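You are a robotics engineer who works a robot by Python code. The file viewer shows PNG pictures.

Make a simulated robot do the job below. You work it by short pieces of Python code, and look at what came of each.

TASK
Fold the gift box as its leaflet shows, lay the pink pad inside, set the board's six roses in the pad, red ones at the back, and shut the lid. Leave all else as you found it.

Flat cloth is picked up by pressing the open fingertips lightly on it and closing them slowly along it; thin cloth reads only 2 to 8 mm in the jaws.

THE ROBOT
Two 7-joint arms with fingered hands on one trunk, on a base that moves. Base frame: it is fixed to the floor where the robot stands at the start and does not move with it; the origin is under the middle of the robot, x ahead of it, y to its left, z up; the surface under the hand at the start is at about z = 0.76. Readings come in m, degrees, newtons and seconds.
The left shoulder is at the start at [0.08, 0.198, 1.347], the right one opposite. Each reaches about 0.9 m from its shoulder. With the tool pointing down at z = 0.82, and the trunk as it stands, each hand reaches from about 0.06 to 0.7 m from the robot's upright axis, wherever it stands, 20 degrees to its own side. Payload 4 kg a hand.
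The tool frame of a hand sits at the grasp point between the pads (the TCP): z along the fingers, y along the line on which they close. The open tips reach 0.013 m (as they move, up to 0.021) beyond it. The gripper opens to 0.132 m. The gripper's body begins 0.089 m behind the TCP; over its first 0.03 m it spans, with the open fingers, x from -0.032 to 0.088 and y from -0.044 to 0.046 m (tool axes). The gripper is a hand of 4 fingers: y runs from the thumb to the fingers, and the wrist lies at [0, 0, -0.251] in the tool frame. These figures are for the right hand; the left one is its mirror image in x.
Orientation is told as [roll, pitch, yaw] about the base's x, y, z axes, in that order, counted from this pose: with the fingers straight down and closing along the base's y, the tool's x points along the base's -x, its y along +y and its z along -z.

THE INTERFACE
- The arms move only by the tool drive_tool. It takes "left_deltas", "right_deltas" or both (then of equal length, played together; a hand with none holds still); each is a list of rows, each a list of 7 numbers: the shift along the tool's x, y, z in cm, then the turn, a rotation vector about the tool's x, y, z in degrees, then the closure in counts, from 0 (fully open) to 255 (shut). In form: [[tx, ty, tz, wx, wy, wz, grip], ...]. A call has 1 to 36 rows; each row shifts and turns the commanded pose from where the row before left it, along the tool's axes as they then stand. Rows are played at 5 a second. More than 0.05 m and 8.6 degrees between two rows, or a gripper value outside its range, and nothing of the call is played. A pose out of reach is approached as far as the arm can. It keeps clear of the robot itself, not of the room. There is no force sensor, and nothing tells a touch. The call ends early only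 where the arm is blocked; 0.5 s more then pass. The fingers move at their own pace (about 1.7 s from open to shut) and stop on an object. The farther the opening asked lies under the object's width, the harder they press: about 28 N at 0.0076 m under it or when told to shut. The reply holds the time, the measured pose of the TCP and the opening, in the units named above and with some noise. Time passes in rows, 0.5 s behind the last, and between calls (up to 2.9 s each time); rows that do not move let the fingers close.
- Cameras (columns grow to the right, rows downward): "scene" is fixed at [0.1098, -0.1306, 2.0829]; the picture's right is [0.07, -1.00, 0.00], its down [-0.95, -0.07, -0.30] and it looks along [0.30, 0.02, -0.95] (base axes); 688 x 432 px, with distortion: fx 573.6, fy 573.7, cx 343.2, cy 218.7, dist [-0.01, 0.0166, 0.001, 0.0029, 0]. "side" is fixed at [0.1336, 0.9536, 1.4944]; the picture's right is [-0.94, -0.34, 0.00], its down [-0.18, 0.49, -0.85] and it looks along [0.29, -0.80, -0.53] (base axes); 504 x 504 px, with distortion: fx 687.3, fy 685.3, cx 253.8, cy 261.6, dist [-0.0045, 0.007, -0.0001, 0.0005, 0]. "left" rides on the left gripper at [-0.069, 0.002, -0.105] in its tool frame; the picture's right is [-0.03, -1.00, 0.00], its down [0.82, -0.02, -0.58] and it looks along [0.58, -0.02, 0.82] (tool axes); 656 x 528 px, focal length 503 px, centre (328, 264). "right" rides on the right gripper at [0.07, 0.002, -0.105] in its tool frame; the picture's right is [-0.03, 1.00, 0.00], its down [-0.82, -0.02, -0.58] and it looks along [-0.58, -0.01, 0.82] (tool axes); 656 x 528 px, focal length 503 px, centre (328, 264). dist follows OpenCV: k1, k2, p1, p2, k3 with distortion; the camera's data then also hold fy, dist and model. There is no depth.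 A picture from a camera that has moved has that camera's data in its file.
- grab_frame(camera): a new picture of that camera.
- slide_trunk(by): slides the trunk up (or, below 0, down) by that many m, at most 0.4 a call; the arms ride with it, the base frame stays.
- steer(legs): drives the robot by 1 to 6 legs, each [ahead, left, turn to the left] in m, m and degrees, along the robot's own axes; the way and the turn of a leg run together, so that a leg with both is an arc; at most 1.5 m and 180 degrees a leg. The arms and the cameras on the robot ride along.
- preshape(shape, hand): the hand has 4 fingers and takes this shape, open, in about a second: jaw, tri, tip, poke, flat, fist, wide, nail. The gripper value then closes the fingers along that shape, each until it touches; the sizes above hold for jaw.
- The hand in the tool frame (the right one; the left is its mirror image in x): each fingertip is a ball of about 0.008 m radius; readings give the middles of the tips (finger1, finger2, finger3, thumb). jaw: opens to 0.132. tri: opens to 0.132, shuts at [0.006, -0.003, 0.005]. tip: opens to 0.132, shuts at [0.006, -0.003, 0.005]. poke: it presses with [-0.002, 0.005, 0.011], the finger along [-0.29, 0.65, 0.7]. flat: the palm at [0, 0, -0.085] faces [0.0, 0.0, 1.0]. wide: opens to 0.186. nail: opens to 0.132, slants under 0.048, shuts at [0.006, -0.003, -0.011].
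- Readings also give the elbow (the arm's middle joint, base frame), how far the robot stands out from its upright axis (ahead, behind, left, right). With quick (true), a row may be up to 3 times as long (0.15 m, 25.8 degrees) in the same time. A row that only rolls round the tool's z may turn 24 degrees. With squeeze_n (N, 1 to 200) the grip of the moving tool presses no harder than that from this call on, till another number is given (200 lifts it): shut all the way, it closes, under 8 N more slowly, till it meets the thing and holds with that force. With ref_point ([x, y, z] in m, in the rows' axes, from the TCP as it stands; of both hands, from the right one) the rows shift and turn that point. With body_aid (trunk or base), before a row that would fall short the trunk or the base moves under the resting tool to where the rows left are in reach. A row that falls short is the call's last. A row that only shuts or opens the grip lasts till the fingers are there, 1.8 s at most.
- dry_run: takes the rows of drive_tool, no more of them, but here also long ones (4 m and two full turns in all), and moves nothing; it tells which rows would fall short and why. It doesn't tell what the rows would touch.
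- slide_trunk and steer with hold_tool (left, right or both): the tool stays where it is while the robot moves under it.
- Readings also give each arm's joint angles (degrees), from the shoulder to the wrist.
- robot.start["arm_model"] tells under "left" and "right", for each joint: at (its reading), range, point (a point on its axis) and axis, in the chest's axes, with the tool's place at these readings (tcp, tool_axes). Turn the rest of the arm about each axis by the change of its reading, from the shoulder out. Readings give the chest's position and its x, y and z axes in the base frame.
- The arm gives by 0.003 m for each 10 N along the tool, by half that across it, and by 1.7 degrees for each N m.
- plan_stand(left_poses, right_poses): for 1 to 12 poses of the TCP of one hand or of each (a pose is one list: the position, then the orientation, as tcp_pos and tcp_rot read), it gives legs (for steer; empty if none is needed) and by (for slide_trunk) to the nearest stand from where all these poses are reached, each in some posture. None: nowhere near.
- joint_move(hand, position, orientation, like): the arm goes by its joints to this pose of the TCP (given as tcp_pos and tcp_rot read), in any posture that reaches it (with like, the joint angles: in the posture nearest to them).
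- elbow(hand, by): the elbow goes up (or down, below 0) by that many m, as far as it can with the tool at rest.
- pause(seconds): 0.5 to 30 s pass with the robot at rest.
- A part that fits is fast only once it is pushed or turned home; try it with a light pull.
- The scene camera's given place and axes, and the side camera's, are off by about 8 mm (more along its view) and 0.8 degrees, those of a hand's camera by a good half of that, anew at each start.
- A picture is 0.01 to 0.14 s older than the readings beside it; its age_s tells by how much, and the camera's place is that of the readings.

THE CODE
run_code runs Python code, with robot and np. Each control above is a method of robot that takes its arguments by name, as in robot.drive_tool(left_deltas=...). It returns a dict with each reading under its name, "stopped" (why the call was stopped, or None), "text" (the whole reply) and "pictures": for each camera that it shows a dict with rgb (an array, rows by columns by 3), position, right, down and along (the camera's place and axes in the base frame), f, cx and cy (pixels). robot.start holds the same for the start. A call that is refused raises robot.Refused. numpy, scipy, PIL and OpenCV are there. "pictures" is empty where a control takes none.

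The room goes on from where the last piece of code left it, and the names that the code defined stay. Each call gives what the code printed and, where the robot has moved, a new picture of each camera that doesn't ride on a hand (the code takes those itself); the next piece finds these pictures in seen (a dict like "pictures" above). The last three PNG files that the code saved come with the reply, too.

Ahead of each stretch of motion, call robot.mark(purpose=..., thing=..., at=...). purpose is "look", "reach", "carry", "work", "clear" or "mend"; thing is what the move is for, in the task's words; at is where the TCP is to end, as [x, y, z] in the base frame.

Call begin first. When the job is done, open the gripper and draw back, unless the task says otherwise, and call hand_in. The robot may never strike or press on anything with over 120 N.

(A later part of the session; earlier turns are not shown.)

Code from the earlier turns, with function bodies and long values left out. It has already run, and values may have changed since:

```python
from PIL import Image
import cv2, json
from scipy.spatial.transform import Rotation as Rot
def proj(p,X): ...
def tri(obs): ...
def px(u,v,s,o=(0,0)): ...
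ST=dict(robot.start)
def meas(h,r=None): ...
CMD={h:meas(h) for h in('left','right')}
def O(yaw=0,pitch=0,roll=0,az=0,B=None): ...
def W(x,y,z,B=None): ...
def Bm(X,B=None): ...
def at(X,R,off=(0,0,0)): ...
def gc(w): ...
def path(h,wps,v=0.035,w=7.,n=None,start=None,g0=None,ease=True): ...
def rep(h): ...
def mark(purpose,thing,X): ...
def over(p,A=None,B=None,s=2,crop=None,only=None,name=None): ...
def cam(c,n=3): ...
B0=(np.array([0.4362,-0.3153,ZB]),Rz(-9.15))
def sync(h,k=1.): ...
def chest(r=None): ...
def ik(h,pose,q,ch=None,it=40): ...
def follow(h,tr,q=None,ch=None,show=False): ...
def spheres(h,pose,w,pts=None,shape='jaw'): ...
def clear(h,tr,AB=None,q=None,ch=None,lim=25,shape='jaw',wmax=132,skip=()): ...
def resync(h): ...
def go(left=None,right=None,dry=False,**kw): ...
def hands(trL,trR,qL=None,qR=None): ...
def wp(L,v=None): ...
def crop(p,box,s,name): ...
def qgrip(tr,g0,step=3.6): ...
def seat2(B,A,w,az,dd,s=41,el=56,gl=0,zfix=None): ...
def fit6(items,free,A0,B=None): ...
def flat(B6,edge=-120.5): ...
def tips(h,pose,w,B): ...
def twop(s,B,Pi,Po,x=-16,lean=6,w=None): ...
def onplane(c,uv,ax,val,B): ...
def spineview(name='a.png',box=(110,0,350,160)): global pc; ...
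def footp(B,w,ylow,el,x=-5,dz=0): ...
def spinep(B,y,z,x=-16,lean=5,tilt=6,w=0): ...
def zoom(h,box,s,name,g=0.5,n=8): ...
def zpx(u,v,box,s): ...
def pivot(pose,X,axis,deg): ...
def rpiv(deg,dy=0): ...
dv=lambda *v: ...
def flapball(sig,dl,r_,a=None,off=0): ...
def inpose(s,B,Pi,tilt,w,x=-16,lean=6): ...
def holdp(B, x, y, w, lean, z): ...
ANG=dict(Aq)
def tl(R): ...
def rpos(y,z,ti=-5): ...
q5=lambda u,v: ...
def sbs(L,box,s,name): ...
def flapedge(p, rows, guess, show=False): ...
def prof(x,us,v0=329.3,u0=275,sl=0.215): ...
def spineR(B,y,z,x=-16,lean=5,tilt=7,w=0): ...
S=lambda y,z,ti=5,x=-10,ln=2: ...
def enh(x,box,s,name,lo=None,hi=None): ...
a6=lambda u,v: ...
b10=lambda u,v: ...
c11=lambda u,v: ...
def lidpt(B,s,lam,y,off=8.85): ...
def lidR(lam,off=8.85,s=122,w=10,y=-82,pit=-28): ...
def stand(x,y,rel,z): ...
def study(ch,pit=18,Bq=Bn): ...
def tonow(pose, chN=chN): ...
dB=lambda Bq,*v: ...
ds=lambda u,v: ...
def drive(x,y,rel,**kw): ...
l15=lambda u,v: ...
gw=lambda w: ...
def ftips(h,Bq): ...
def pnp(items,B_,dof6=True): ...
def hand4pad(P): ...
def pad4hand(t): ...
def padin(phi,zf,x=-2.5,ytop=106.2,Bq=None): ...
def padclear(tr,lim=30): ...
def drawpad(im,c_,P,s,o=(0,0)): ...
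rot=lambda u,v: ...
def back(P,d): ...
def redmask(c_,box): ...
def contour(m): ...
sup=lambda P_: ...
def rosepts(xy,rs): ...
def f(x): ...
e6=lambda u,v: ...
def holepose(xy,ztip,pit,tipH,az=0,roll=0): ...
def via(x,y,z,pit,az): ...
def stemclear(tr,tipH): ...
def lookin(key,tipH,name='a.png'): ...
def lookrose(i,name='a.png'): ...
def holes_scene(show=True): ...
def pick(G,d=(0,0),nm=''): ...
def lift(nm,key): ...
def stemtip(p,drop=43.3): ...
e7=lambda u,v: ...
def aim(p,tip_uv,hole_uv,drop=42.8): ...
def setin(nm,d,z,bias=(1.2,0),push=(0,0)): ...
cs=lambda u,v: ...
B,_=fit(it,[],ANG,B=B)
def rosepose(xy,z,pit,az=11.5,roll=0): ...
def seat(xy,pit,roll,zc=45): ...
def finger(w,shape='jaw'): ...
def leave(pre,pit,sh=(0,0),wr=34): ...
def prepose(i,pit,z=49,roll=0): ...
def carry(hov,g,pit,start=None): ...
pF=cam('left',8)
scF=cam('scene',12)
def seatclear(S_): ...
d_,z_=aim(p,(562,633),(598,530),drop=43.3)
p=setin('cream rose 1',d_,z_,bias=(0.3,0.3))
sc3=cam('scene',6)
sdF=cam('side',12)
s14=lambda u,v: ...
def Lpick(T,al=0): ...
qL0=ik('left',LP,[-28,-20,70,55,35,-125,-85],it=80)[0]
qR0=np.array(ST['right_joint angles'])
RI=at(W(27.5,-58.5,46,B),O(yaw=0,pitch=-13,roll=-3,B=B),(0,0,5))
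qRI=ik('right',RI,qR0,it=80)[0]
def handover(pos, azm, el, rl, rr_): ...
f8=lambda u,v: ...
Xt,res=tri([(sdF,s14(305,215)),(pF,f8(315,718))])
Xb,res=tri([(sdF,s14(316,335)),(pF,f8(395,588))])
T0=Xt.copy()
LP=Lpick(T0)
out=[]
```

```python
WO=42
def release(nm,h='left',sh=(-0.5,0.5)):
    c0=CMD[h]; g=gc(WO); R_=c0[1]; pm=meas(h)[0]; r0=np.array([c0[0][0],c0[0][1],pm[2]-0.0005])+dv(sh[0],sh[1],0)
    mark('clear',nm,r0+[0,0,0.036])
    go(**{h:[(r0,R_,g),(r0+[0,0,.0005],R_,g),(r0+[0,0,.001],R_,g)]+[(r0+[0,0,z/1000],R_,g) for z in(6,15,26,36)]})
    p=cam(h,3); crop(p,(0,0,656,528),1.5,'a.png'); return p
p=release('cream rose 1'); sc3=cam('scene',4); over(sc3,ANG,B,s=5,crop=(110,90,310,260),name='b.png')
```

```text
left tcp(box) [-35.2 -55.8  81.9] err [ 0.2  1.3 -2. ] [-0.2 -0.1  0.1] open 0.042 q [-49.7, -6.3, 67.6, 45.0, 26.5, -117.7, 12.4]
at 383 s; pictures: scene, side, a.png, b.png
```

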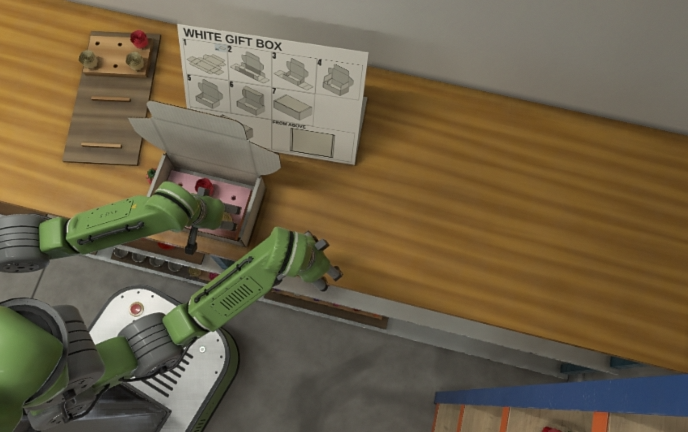

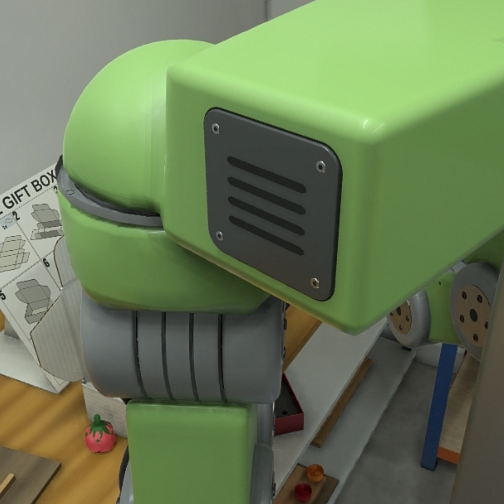

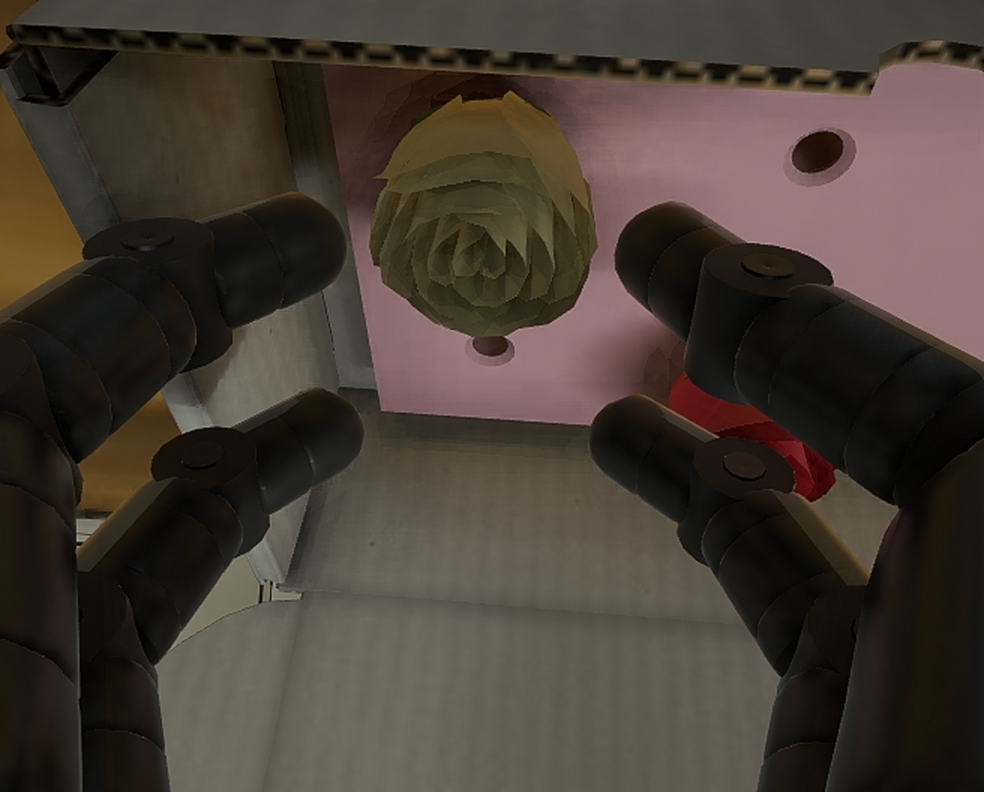

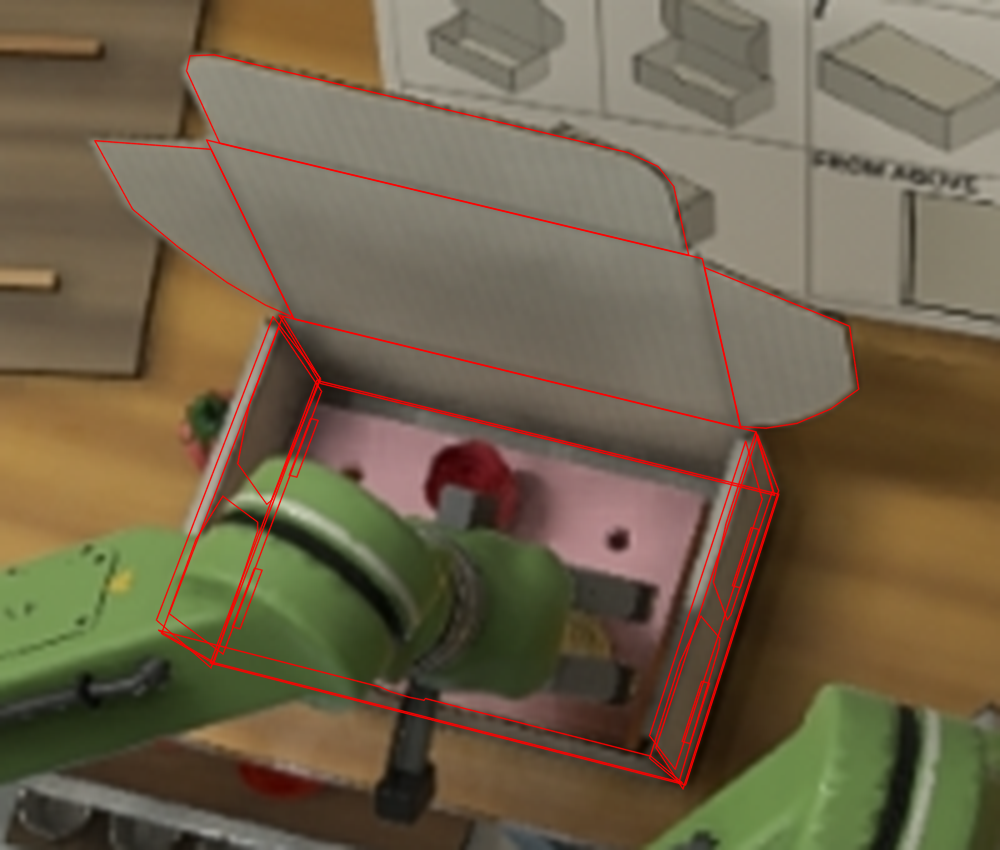

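```python
sync('left'); c0=CMD['left']
LP=at(T0-[0,0,0.007],O(yaw=180,pitch=-4,az=-62,B=B),(18,0,5)); LP=pivot(LP,T0-[0,0,0.007],B[1][:,1],-3); preL=(LP[0]+dB(B0,-3,2,32),LP[1])
tr=path('left',wp([(c0[0]+dB(B,3,22,36),c0[1],gc(42)),(W(-8,650,128,B0),O(yaw=180,pitch=-7,az=-36,B=B),gc(28)),(preL[0]+dB(B0,-10,-14,28),preL[1],gc(19))],0.04)+wp([preL+(gc(19),)],0.022),w=7)
sk=('eFL','eFR','eKL','eKR'); Q=clear('left',tr+[LP+(gc(19),)],(ANG,B),lim=18,skip=sk); print(len(tr),tips('left',LP,19,B)); qL0=Q[-1]
out=[]
for pos in [(0,620,180),(0,600,170),(0,640,175)]:
  for azm in (-90,-97,-105):
    for el in (-10,0,10):
      for rl in (0,20,40):
        L,R_,u=handover(pos,azm,el,rl,0); q1,e1,_=ik('left',L,qL0,it=50); q2,e2,_=ik('right',R_,qRI,it=50)
        if max(e1,e2)<0.5: out.append((-min(q1[1],q2[1]),pos,azm,el,rl,q1.round(0),q2.round(0)))
for o in sorted(out,key=lambda a:a[0])[:8]: print(o)
```

```text
left maxerr 0.0 at 15 margins [ 58.  38.  15.  43. 105.  18. 101.] end [ -17.  -23.   58.   77.   50. -134.  -71.] maxstep 9.0
   {'sL/fing': (3, 15), 'sL/tip': (7, 15), 'bL/fing': (7, 15), 'bL/tip': (12, 15), 'dL/fing': (14, 14)}
15 [[19.0, 140.0, 45.0], [2.0, 172.0, 42.0], [49.0, 156.0, 47.0], [33.0, 188.0, 44.0]]
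(np.float64(11.992841459286494), (0, 600, 170), -90, 0, 40, array([  -1.,  -12.,   13.,   90.,  121.,  -86., -168.]), array([  20.,  -12.,   73.,   18.,  140., -144.,  -46.]))
(np.float64(16.492479322298387), (0, 620, 180), -90, 0, 40, array([   3.,  -15.,   17.,   90.,  122.,  -91., -165.]), array([  18.,  -16.,   75.,   23.,  138., -141.,  -46.]))
(np.float64(17.30323180614161), (0, 600, 170), -90, 10, 20, array([  -4.,  -15.,   18.,   80.,  133.,  -84., -161.]), array([  19.,  -17.,   80.,   25.,  131., -142.,  -45.]))
(np.float64(17.413384054307603), (0, 600, 170), -97, -10, 40, array([   1.,  -17.,   32.,   82.,  114.,  -97., -150.]), array([  22.,  -16.,   64.,   26.,  146., -138.,  -57.]))
(np.float64(19.11597119390706), (0, 640, 175), -90, 0, 40, array([   6.,  -17.,   19.,   88.,  125.,  -96., -164.]), array([  15.,  -19.,   74.,   27.,  136., -136.,  -48.]))
(np.float64(19.1261746339474), (0, 600, 170), -90, -10, 40, array([  -0.,  -19.,   26.,   90.,  109.,  -88., -158.]), array([  20.,   -6.,   62.,   17.,  150., -148.,  -44.]))
(np.float64(20.638069578945476), (0, 620, 180), -97, -10, 40, array([   4.,  -19.,   34.,   82.,  117., -102., -146.]), array([  19.,  -21.,   66.,   31.,  144., -133.,  -58.]))
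(np.float64(21.002234914858157), (0, 600, 170), -90, 0, 20, array([  -2.,  -21.,   26.,   84.,  119.,  -83., -151.]), array([  20.,  -12.,   73.,   18.,  140., -144.,  -46.]))
at 383 s; pictures: none, as the robot has not moved
```

```python
LP=at(T0-[0,0,0.007],O(yaw=180,pitch=-5,az=-71,B=B),(18,0,5)); LP=pivot(LP,T0-[0,0,0.007],B[1][:,1],-1); preL=(LP[0]+dB(B0,-3,3,28),LP[1])
tr=path('left',wp([(c0[0]+dB(B,3,22,36),c0[1],gc(42)),(W(-8,650,128,B0),O(yaw=180,pitch=-7,az=-40,B=B),gc(28)),(preL[0]+dB(B0,-10,-10,30),preL[1],gc(19))],0.04)+wp([preL+(gc(19),)],0.022),w=7.5)
Q=clear('left',tr+[LP+(gc(19),)],(ANG,B),lim=18,skip=sk); qL0=Q[-1]
mark('mend','fallen red rose: reach for its stem',LP[0]); go(left=tr)
p=cam('left',5); im=np.array(Image.fromarray(p['rgb']).resize((984,792),Image.LANCZOS))
for X in (T0,T0-[0,0,0.017]): uv=(proj(p,X)+0.5)*1.5-0.5; cv2.circle(im,(int(uv[0]),int(uv[1])),3,(0,255,255),1)
Image.fromarray(im).save('a.png')
```

```text
left maxerr 0.0 at 4 margins [ 58.  38.  15.  43. 101.  16.  93.] end [ -15.  -21.   58.   75.   54. -136.  -79.] maxstep 9.0
   {'dL/fing': (9, 15), 'sL/fing': (9, 16), 'sL/tip': (11, 16), 'bL/fing': (13, 16), 'bL/tip': (16, 16), 'dL/body': (17, 16)}
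left tcp(box) [ 23.5 168.3  76.8] err [-1.4 -0.2 -0.6] [0.  0.1 0. ] open 0.0204 q [-14.7, -27.1, 69.4, 71.7, 57.6, -140.8, -75.8]
at 386 s; pictures: scene, side, a.png
```

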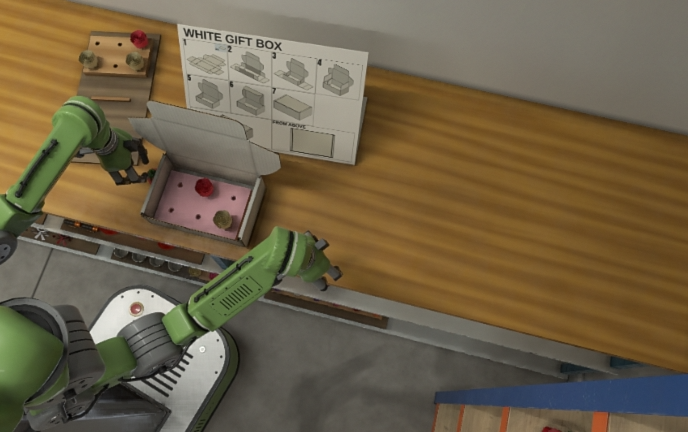

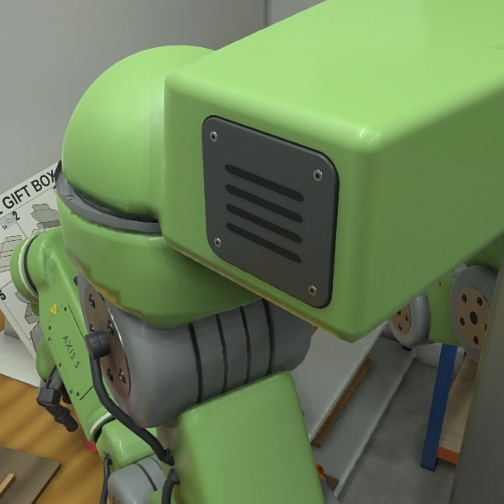

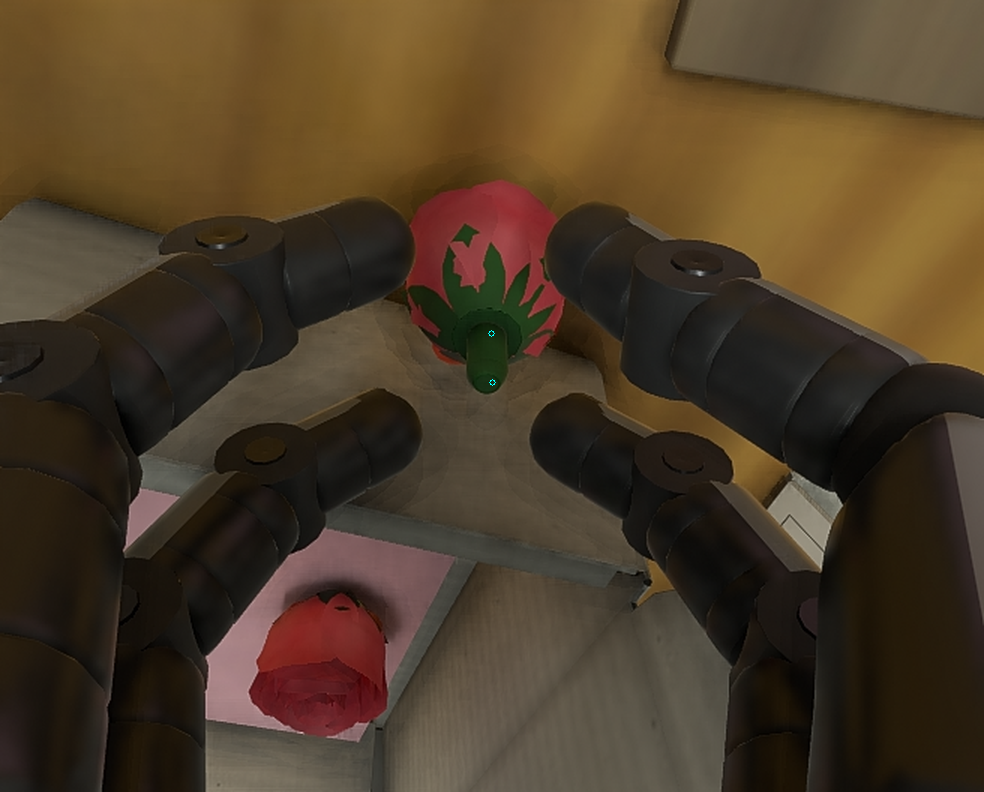

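```python
Xt,res=tri([(sdF,s14(305,215)),(pF,f8(315,718)),(p,l15(487,384)),(p,l15(487,384))]); print(Bm(Xt,B0),res)
LP=(LP[0]+Xt-T0,LP[1]); T0=Xt; sync('left')
go(left=path('left',wp([LP+(gc(19),)],0.011)))
pa=cam('left',3)
go(left=[CMD['left']+(gc(0),)],squeeze_n=12); print(ST['left_fingertips'])
pb=cam('left',3); crop(pa,(0,0,656,528),1.5,'a.png'); crop(pb,(0,0,656,528),1.5,'b.png')
```

```text
[ 32.1 712.5  55. ] [array([-0. , -0.3]), array([-0. , -1.6]), array([ 0.6, -0.3]), array([ 0.6, -0.3])]
left tcp(box) [ 26.2 166.4  50.9] err [-0.5  0.1 -0.4] [0.  0.1 0. ] open 0.0204 q [-14.8, -24.9, 63.9, 72.2, 53.6, -135.3, -79.8]
left tcp(box) [ 26.2 166.3  51. ] err [-0.5 -0.  -0.3] [0.  0.1 0.1] open 0.0002 q [-14.8, -25.0, 63.9, 72.3, 53.6, -135.3, -79.8]
[[-0.0174, 0.005, 0.0052], [0.0178, 0.0097, 0.0058], [0.0183, -0.011, 0.0046], [-0.0183, -0.007, 0.0052]]
at 389 s; pictures: scene, side, a.png, b.png
```

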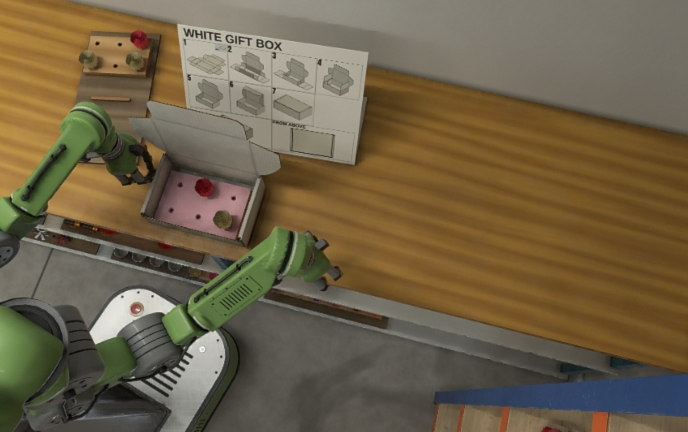

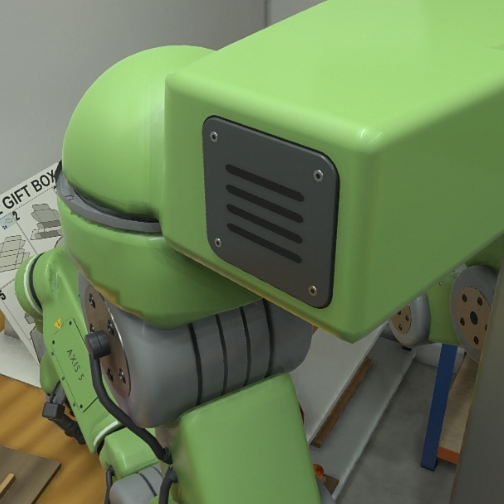

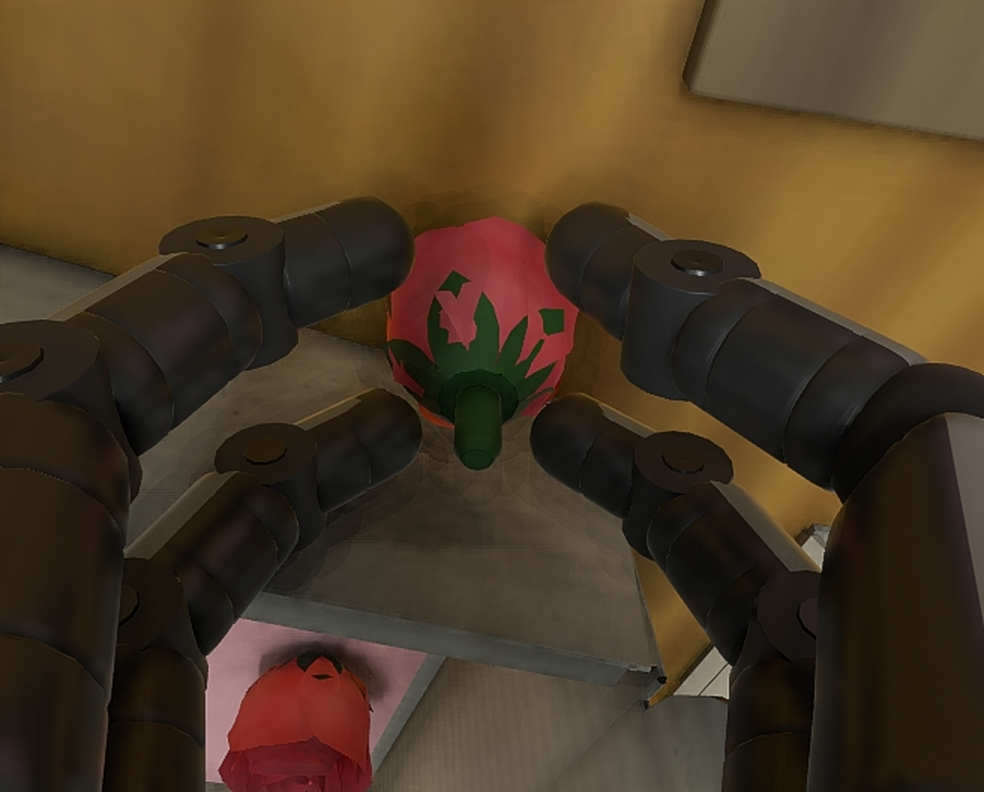

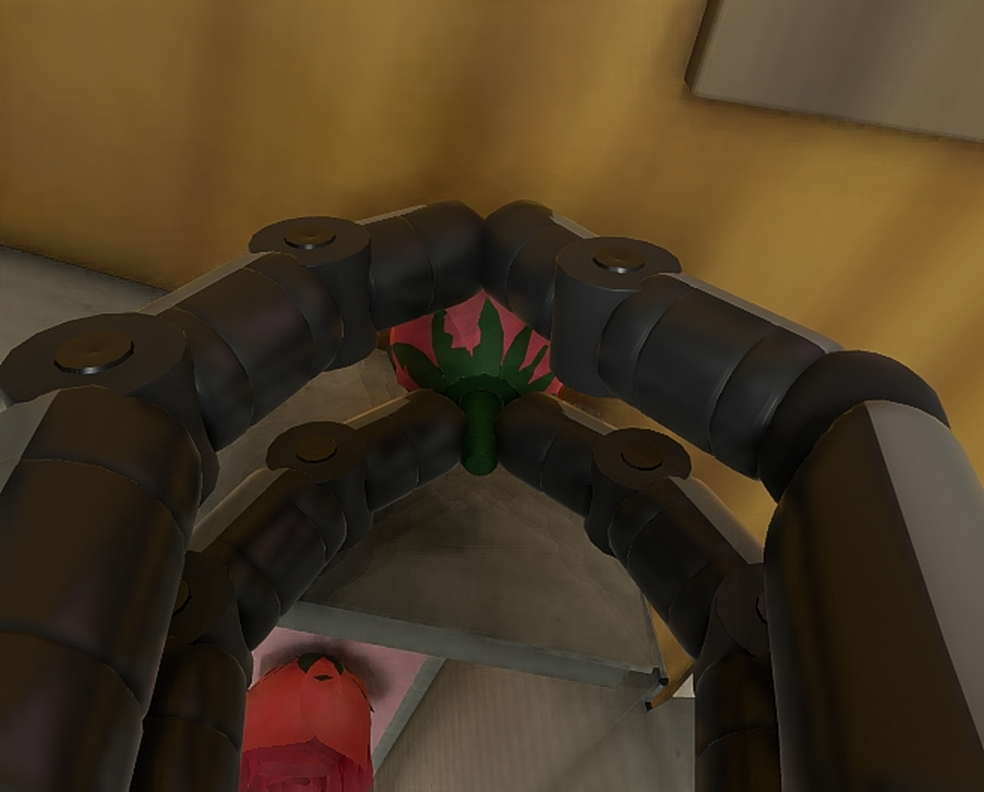

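```python
import inspect
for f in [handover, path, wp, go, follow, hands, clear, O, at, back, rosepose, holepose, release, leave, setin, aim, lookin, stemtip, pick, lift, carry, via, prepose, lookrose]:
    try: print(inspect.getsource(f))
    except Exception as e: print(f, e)
print('LP',LP,'T0',T0,'RI',RI)
rep()
```

```text
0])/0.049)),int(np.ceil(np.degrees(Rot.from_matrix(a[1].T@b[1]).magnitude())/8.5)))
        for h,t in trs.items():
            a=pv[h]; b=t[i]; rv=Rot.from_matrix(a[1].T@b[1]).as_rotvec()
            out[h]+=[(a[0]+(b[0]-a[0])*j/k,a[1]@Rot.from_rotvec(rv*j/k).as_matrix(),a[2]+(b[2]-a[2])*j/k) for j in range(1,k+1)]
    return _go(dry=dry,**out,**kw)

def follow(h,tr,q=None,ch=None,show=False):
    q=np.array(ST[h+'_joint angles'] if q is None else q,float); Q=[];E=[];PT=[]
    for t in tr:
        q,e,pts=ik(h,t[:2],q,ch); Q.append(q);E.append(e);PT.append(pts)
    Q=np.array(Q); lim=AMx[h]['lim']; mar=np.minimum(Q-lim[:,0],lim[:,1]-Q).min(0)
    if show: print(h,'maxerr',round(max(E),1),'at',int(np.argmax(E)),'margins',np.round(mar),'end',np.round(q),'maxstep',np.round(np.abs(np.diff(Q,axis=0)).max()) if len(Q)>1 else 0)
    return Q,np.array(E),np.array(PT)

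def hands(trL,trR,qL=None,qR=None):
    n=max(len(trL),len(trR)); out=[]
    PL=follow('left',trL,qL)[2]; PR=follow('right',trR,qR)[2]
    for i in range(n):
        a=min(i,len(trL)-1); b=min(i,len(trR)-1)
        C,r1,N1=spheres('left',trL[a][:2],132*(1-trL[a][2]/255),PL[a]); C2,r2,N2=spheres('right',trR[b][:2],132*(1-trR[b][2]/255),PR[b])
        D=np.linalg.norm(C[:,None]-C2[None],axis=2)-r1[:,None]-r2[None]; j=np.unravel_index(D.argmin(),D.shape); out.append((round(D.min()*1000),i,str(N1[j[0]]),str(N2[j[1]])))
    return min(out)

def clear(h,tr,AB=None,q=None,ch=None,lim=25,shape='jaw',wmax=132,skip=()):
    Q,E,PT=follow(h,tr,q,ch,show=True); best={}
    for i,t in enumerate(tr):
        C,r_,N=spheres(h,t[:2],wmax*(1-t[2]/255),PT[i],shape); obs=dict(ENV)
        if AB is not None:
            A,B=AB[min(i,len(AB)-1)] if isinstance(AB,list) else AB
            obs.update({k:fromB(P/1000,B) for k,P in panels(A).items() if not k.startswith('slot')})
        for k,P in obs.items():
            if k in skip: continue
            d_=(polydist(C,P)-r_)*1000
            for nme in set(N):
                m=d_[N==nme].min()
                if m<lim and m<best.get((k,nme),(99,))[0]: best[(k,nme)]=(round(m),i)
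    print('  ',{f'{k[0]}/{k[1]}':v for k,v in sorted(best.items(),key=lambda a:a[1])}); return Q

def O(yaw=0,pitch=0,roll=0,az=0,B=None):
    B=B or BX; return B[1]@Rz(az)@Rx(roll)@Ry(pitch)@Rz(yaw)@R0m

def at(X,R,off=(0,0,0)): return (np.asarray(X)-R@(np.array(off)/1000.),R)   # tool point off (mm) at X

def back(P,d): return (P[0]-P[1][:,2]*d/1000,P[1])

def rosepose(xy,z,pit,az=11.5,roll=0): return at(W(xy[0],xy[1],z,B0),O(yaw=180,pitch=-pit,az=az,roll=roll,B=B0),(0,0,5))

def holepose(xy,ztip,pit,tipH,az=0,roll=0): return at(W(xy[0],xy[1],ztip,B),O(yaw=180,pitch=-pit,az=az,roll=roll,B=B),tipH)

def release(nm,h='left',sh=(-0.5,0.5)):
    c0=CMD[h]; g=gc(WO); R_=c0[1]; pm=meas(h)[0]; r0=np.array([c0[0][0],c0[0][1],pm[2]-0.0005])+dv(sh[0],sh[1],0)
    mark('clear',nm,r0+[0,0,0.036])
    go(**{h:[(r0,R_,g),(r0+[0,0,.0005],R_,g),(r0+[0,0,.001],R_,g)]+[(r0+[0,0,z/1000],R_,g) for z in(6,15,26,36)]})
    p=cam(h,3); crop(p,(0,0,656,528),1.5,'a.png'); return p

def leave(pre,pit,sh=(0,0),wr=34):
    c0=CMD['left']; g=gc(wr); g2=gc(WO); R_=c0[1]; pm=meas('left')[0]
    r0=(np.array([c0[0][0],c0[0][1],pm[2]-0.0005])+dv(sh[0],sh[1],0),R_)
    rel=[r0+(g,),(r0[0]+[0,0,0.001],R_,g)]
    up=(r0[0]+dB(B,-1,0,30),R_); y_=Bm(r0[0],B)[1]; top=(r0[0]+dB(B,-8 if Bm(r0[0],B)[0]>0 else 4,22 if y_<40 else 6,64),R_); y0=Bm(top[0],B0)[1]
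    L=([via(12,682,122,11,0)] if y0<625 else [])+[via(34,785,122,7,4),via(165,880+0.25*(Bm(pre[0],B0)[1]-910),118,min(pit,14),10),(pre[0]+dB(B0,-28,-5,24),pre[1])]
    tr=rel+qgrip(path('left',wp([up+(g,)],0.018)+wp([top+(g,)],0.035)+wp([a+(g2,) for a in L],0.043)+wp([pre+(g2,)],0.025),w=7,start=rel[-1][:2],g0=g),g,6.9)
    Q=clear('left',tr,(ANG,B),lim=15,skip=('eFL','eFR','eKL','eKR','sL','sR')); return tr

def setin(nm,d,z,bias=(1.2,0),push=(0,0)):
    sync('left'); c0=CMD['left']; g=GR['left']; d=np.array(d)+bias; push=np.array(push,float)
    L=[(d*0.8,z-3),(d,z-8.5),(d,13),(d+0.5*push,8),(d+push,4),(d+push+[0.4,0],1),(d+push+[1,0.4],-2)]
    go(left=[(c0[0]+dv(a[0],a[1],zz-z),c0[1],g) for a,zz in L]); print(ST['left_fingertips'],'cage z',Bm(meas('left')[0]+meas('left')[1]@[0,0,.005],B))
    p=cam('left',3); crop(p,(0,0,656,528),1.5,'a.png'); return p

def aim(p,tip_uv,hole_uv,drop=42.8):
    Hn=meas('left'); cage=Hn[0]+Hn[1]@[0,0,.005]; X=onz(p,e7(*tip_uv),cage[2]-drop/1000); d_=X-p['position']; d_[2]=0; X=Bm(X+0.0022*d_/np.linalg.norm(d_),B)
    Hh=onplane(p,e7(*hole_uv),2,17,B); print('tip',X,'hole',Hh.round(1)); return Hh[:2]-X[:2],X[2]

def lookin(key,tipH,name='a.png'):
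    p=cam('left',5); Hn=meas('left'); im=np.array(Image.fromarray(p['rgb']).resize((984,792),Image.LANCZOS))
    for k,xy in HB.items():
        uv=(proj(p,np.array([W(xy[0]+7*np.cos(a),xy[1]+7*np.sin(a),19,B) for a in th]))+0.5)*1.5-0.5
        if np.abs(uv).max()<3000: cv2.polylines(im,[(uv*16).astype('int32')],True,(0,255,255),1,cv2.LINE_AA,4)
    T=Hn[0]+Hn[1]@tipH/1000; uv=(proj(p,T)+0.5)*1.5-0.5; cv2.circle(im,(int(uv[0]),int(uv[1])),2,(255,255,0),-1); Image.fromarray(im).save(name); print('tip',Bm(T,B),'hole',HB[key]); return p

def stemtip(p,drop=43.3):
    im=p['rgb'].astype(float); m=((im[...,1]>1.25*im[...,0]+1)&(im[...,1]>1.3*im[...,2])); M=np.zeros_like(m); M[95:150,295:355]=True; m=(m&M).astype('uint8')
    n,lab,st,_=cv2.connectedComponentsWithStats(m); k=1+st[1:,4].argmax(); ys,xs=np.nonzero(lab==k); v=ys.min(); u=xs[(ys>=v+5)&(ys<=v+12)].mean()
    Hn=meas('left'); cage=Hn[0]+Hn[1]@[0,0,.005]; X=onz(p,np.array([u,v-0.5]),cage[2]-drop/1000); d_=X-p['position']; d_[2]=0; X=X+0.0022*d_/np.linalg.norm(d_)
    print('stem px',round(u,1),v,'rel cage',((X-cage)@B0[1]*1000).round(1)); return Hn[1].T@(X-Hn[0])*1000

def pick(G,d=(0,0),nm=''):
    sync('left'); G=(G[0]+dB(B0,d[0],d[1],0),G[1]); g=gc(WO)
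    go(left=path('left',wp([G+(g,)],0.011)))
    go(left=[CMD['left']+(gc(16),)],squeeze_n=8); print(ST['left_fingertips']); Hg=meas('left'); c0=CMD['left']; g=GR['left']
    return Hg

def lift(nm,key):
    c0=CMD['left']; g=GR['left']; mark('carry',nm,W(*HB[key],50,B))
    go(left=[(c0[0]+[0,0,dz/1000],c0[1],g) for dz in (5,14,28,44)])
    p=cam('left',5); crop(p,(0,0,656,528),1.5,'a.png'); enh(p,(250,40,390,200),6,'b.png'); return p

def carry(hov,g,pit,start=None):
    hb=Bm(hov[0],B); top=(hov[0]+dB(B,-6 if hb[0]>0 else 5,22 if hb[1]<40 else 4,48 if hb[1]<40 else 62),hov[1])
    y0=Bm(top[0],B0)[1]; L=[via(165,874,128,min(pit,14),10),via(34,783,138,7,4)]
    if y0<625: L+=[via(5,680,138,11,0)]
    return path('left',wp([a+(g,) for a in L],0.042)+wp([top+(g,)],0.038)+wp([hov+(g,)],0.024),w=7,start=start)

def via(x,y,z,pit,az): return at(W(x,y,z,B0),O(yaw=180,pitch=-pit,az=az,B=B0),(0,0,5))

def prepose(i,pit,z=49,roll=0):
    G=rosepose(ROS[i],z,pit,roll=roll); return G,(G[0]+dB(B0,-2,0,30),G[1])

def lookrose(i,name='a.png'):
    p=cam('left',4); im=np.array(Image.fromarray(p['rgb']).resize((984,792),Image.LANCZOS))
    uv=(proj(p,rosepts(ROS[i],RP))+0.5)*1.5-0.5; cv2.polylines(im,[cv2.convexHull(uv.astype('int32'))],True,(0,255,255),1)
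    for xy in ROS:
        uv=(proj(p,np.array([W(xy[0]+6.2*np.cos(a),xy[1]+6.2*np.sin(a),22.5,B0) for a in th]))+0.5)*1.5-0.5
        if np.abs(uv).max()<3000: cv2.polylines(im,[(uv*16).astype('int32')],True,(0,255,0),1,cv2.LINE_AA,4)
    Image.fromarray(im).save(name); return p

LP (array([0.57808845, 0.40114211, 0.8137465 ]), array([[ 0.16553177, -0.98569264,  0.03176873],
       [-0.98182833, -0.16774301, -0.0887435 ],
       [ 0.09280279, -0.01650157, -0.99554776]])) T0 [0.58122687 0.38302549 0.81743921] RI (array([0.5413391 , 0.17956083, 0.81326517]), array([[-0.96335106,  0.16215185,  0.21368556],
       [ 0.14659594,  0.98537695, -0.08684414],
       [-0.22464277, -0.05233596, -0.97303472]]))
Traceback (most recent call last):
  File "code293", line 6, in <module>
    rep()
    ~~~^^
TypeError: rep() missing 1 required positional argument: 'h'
at 389 s; pictures: none, as the robot has not moved
```

```python
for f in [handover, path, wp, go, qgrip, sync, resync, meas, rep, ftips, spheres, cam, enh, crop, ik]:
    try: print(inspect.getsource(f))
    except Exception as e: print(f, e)
print(qL0,qRI,WO)
rep('left'); rep('right')
```

```text
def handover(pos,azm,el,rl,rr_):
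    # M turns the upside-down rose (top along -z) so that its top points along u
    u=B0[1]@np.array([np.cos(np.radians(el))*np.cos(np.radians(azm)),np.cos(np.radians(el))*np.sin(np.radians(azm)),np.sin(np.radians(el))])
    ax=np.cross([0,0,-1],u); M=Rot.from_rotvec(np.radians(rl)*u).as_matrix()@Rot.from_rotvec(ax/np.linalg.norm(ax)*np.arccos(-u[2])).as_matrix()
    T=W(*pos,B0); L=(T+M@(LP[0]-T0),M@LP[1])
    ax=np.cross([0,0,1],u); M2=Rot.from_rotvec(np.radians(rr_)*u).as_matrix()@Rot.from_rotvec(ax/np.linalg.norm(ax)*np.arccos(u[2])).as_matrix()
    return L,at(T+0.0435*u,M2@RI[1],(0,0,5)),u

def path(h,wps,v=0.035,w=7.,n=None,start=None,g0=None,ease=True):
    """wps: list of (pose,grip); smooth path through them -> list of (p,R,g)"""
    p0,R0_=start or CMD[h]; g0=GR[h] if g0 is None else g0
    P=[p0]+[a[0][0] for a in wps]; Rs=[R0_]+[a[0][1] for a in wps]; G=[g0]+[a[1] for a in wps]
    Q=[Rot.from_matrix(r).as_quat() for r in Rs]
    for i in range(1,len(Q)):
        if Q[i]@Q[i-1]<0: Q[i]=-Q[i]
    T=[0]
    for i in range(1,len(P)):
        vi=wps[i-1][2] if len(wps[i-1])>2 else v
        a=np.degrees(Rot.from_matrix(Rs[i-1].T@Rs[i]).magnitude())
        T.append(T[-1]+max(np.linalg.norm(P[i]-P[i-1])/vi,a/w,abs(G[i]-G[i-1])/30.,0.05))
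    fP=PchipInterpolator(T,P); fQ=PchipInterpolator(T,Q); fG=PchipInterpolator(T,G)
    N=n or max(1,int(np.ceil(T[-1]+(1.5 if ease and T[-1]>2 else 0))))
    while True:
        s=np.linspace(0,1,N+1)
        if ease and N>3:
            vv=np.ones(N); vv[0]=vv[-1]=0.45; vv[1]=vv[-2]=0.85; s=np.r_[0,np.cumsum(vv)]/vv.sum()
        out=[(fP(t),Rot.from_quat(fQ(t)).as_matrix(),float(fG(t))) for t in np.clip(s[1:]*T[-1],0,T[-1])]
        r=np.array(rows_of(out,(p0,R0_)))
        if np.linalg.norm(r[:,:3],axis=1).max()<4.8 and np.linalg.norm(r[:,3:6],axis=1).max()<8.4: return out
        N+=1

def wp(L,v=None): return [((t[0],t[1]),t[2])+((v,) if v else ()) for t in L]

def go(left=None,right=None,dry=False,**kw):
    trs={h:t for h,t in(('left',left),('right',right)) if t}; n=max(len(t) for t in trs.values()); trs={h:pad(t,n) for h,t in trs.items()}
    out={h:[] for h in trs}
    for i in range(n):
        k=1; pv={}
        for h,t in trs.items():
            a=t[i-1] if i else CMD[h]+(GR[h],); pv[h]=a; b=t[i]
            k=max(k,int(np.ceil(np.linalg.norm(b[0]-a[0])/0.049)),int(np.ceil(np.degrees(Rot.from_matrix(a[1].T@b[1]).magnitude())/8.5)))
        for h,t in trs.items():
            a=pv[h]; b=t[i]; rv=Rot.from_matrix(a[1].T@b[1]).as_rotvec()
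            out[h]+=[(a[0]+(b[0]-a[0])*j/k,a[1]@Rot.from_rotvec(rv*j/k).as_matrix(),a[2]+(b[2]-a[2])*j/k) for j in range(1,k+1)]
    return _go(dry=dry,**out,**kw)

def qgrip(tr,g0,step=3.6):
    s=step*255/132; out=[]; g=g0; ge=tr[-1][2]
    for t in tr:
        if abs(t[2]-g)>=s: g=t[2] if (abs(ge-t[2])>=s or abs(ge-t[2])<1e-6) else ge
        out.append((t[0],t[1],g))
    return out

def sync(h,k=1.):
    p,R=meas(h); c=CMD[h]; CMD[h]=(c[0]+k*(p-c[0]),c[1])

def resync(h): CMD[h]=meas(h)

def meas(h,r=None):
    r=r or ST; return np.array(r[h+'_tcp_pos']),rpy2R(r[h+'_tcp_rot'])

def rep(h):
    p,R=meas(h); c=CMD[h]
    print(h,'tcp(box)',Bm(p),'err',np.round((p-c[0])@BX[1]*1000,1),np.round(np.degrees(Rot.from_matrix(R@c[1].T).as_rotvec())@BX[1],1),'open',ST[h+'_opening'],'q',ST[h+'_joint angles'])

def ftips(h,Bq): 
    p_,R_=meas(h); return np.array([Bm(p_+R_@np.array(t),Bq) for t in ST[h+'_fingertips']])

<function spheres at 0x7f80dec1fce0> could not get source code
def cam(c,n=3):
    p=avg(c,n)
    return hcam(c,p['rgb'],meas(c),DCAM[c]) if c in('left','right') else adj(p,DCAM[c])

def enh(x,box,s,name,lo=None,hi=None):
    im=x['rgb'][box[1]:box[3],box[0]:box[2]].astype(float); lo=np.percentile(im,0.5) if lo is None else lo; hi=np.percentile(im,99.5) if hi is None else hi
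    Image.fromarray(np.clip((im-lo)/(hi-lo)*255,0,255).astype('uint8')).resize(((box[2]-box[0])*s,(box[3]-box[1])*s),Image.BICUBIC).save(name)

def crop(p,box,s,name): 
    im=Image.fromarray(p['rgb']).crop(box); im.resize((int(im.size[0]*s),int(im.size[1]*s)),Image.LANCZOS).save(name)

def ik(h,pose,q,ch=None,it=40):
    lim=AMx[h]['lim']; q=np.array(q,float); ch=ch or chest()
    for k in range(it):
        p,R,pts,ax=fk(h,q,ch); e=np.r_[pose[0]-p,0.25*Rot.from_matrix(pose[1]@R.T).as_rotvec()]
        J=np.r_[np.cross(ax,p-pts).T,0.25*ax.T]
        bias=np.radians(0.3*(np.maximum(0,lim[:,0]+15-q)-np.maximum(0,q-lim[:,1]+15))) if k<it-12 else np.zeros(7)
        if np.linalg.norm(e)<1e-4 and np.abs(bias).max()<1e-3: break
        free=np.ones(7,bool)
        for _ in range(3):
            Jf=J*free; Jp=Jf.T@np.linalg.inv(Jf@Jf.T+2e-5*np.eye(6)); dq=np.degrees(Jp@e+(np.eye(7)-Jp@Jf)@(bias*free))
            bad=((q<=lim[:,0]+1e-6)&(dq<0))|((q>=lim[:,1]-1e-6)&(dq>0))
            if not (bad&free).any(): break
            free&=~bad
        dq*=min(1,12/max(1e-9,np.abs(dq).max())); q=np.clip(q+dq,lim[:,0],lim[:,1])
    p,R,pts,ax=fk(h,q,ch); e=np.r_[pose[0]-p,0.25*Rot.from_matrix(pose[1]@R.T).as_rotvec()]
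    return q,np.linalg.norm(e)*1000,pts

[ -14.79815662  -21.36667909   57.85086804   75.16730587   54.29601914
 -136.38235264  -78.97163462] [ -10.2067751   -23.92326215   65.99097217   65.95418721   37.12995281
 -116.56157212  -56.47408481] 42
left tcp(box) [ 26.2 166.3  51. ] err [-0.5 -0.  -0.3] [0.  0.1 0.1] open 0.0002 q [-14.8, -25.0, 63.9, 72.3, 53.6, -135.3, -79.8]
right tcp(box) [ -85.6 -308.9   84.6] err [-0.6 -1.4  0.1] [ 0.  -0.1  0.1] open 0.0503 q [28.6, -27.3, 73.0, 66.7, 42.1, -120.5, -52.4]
at 389 s; pictures: none, as the robot has not moved
```

```python
p=cam('left',3); crop(p,(0,0,656,528),1.5,'a.png')
s=cam('scene',3); crop(s,(60,60,360,280),4,'b.png')
r=cam('right',3); crop(r,(0,0,656,528),1.2,'c.png')
print(ST['left_fingertips'], ST.keys())
```

```text
[[-0.0174, 0.005, 0.0052], [0.0178, 0.0097, 0.0058], [0.0183, -0.011, 0.0046], [-0.0183, -0.007, 0.0052]] dict_keys(['stopped', 'text', 'time', 'left_tcp_pos', 'left_tcp_rot', 'left_opening', 'left_shape', 'left_fingertips', 'left_joint angles', 'left_elbow', 'right_tcp_pos', 'right_tcp_rot', 'right_opening', 'right_shape', 'right_fingertips', 'right_joint angles', 'right_elbow', 'trunk travel left (down, up)', 'robot x, y, heading', 'stands out', 'chest position', 'chest axes', 'pictures', 'arm_model', "left joints allow a turn about the tool's z of", "right joints allow a turn about the tool's z of", 'right hand out of reach, approached as far as the arm can', 'stopped in row 13 (right hand)', 'stopped in row 2 (left hand)'])
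at 389 s; pictures: a.png, b.png, c.png
```

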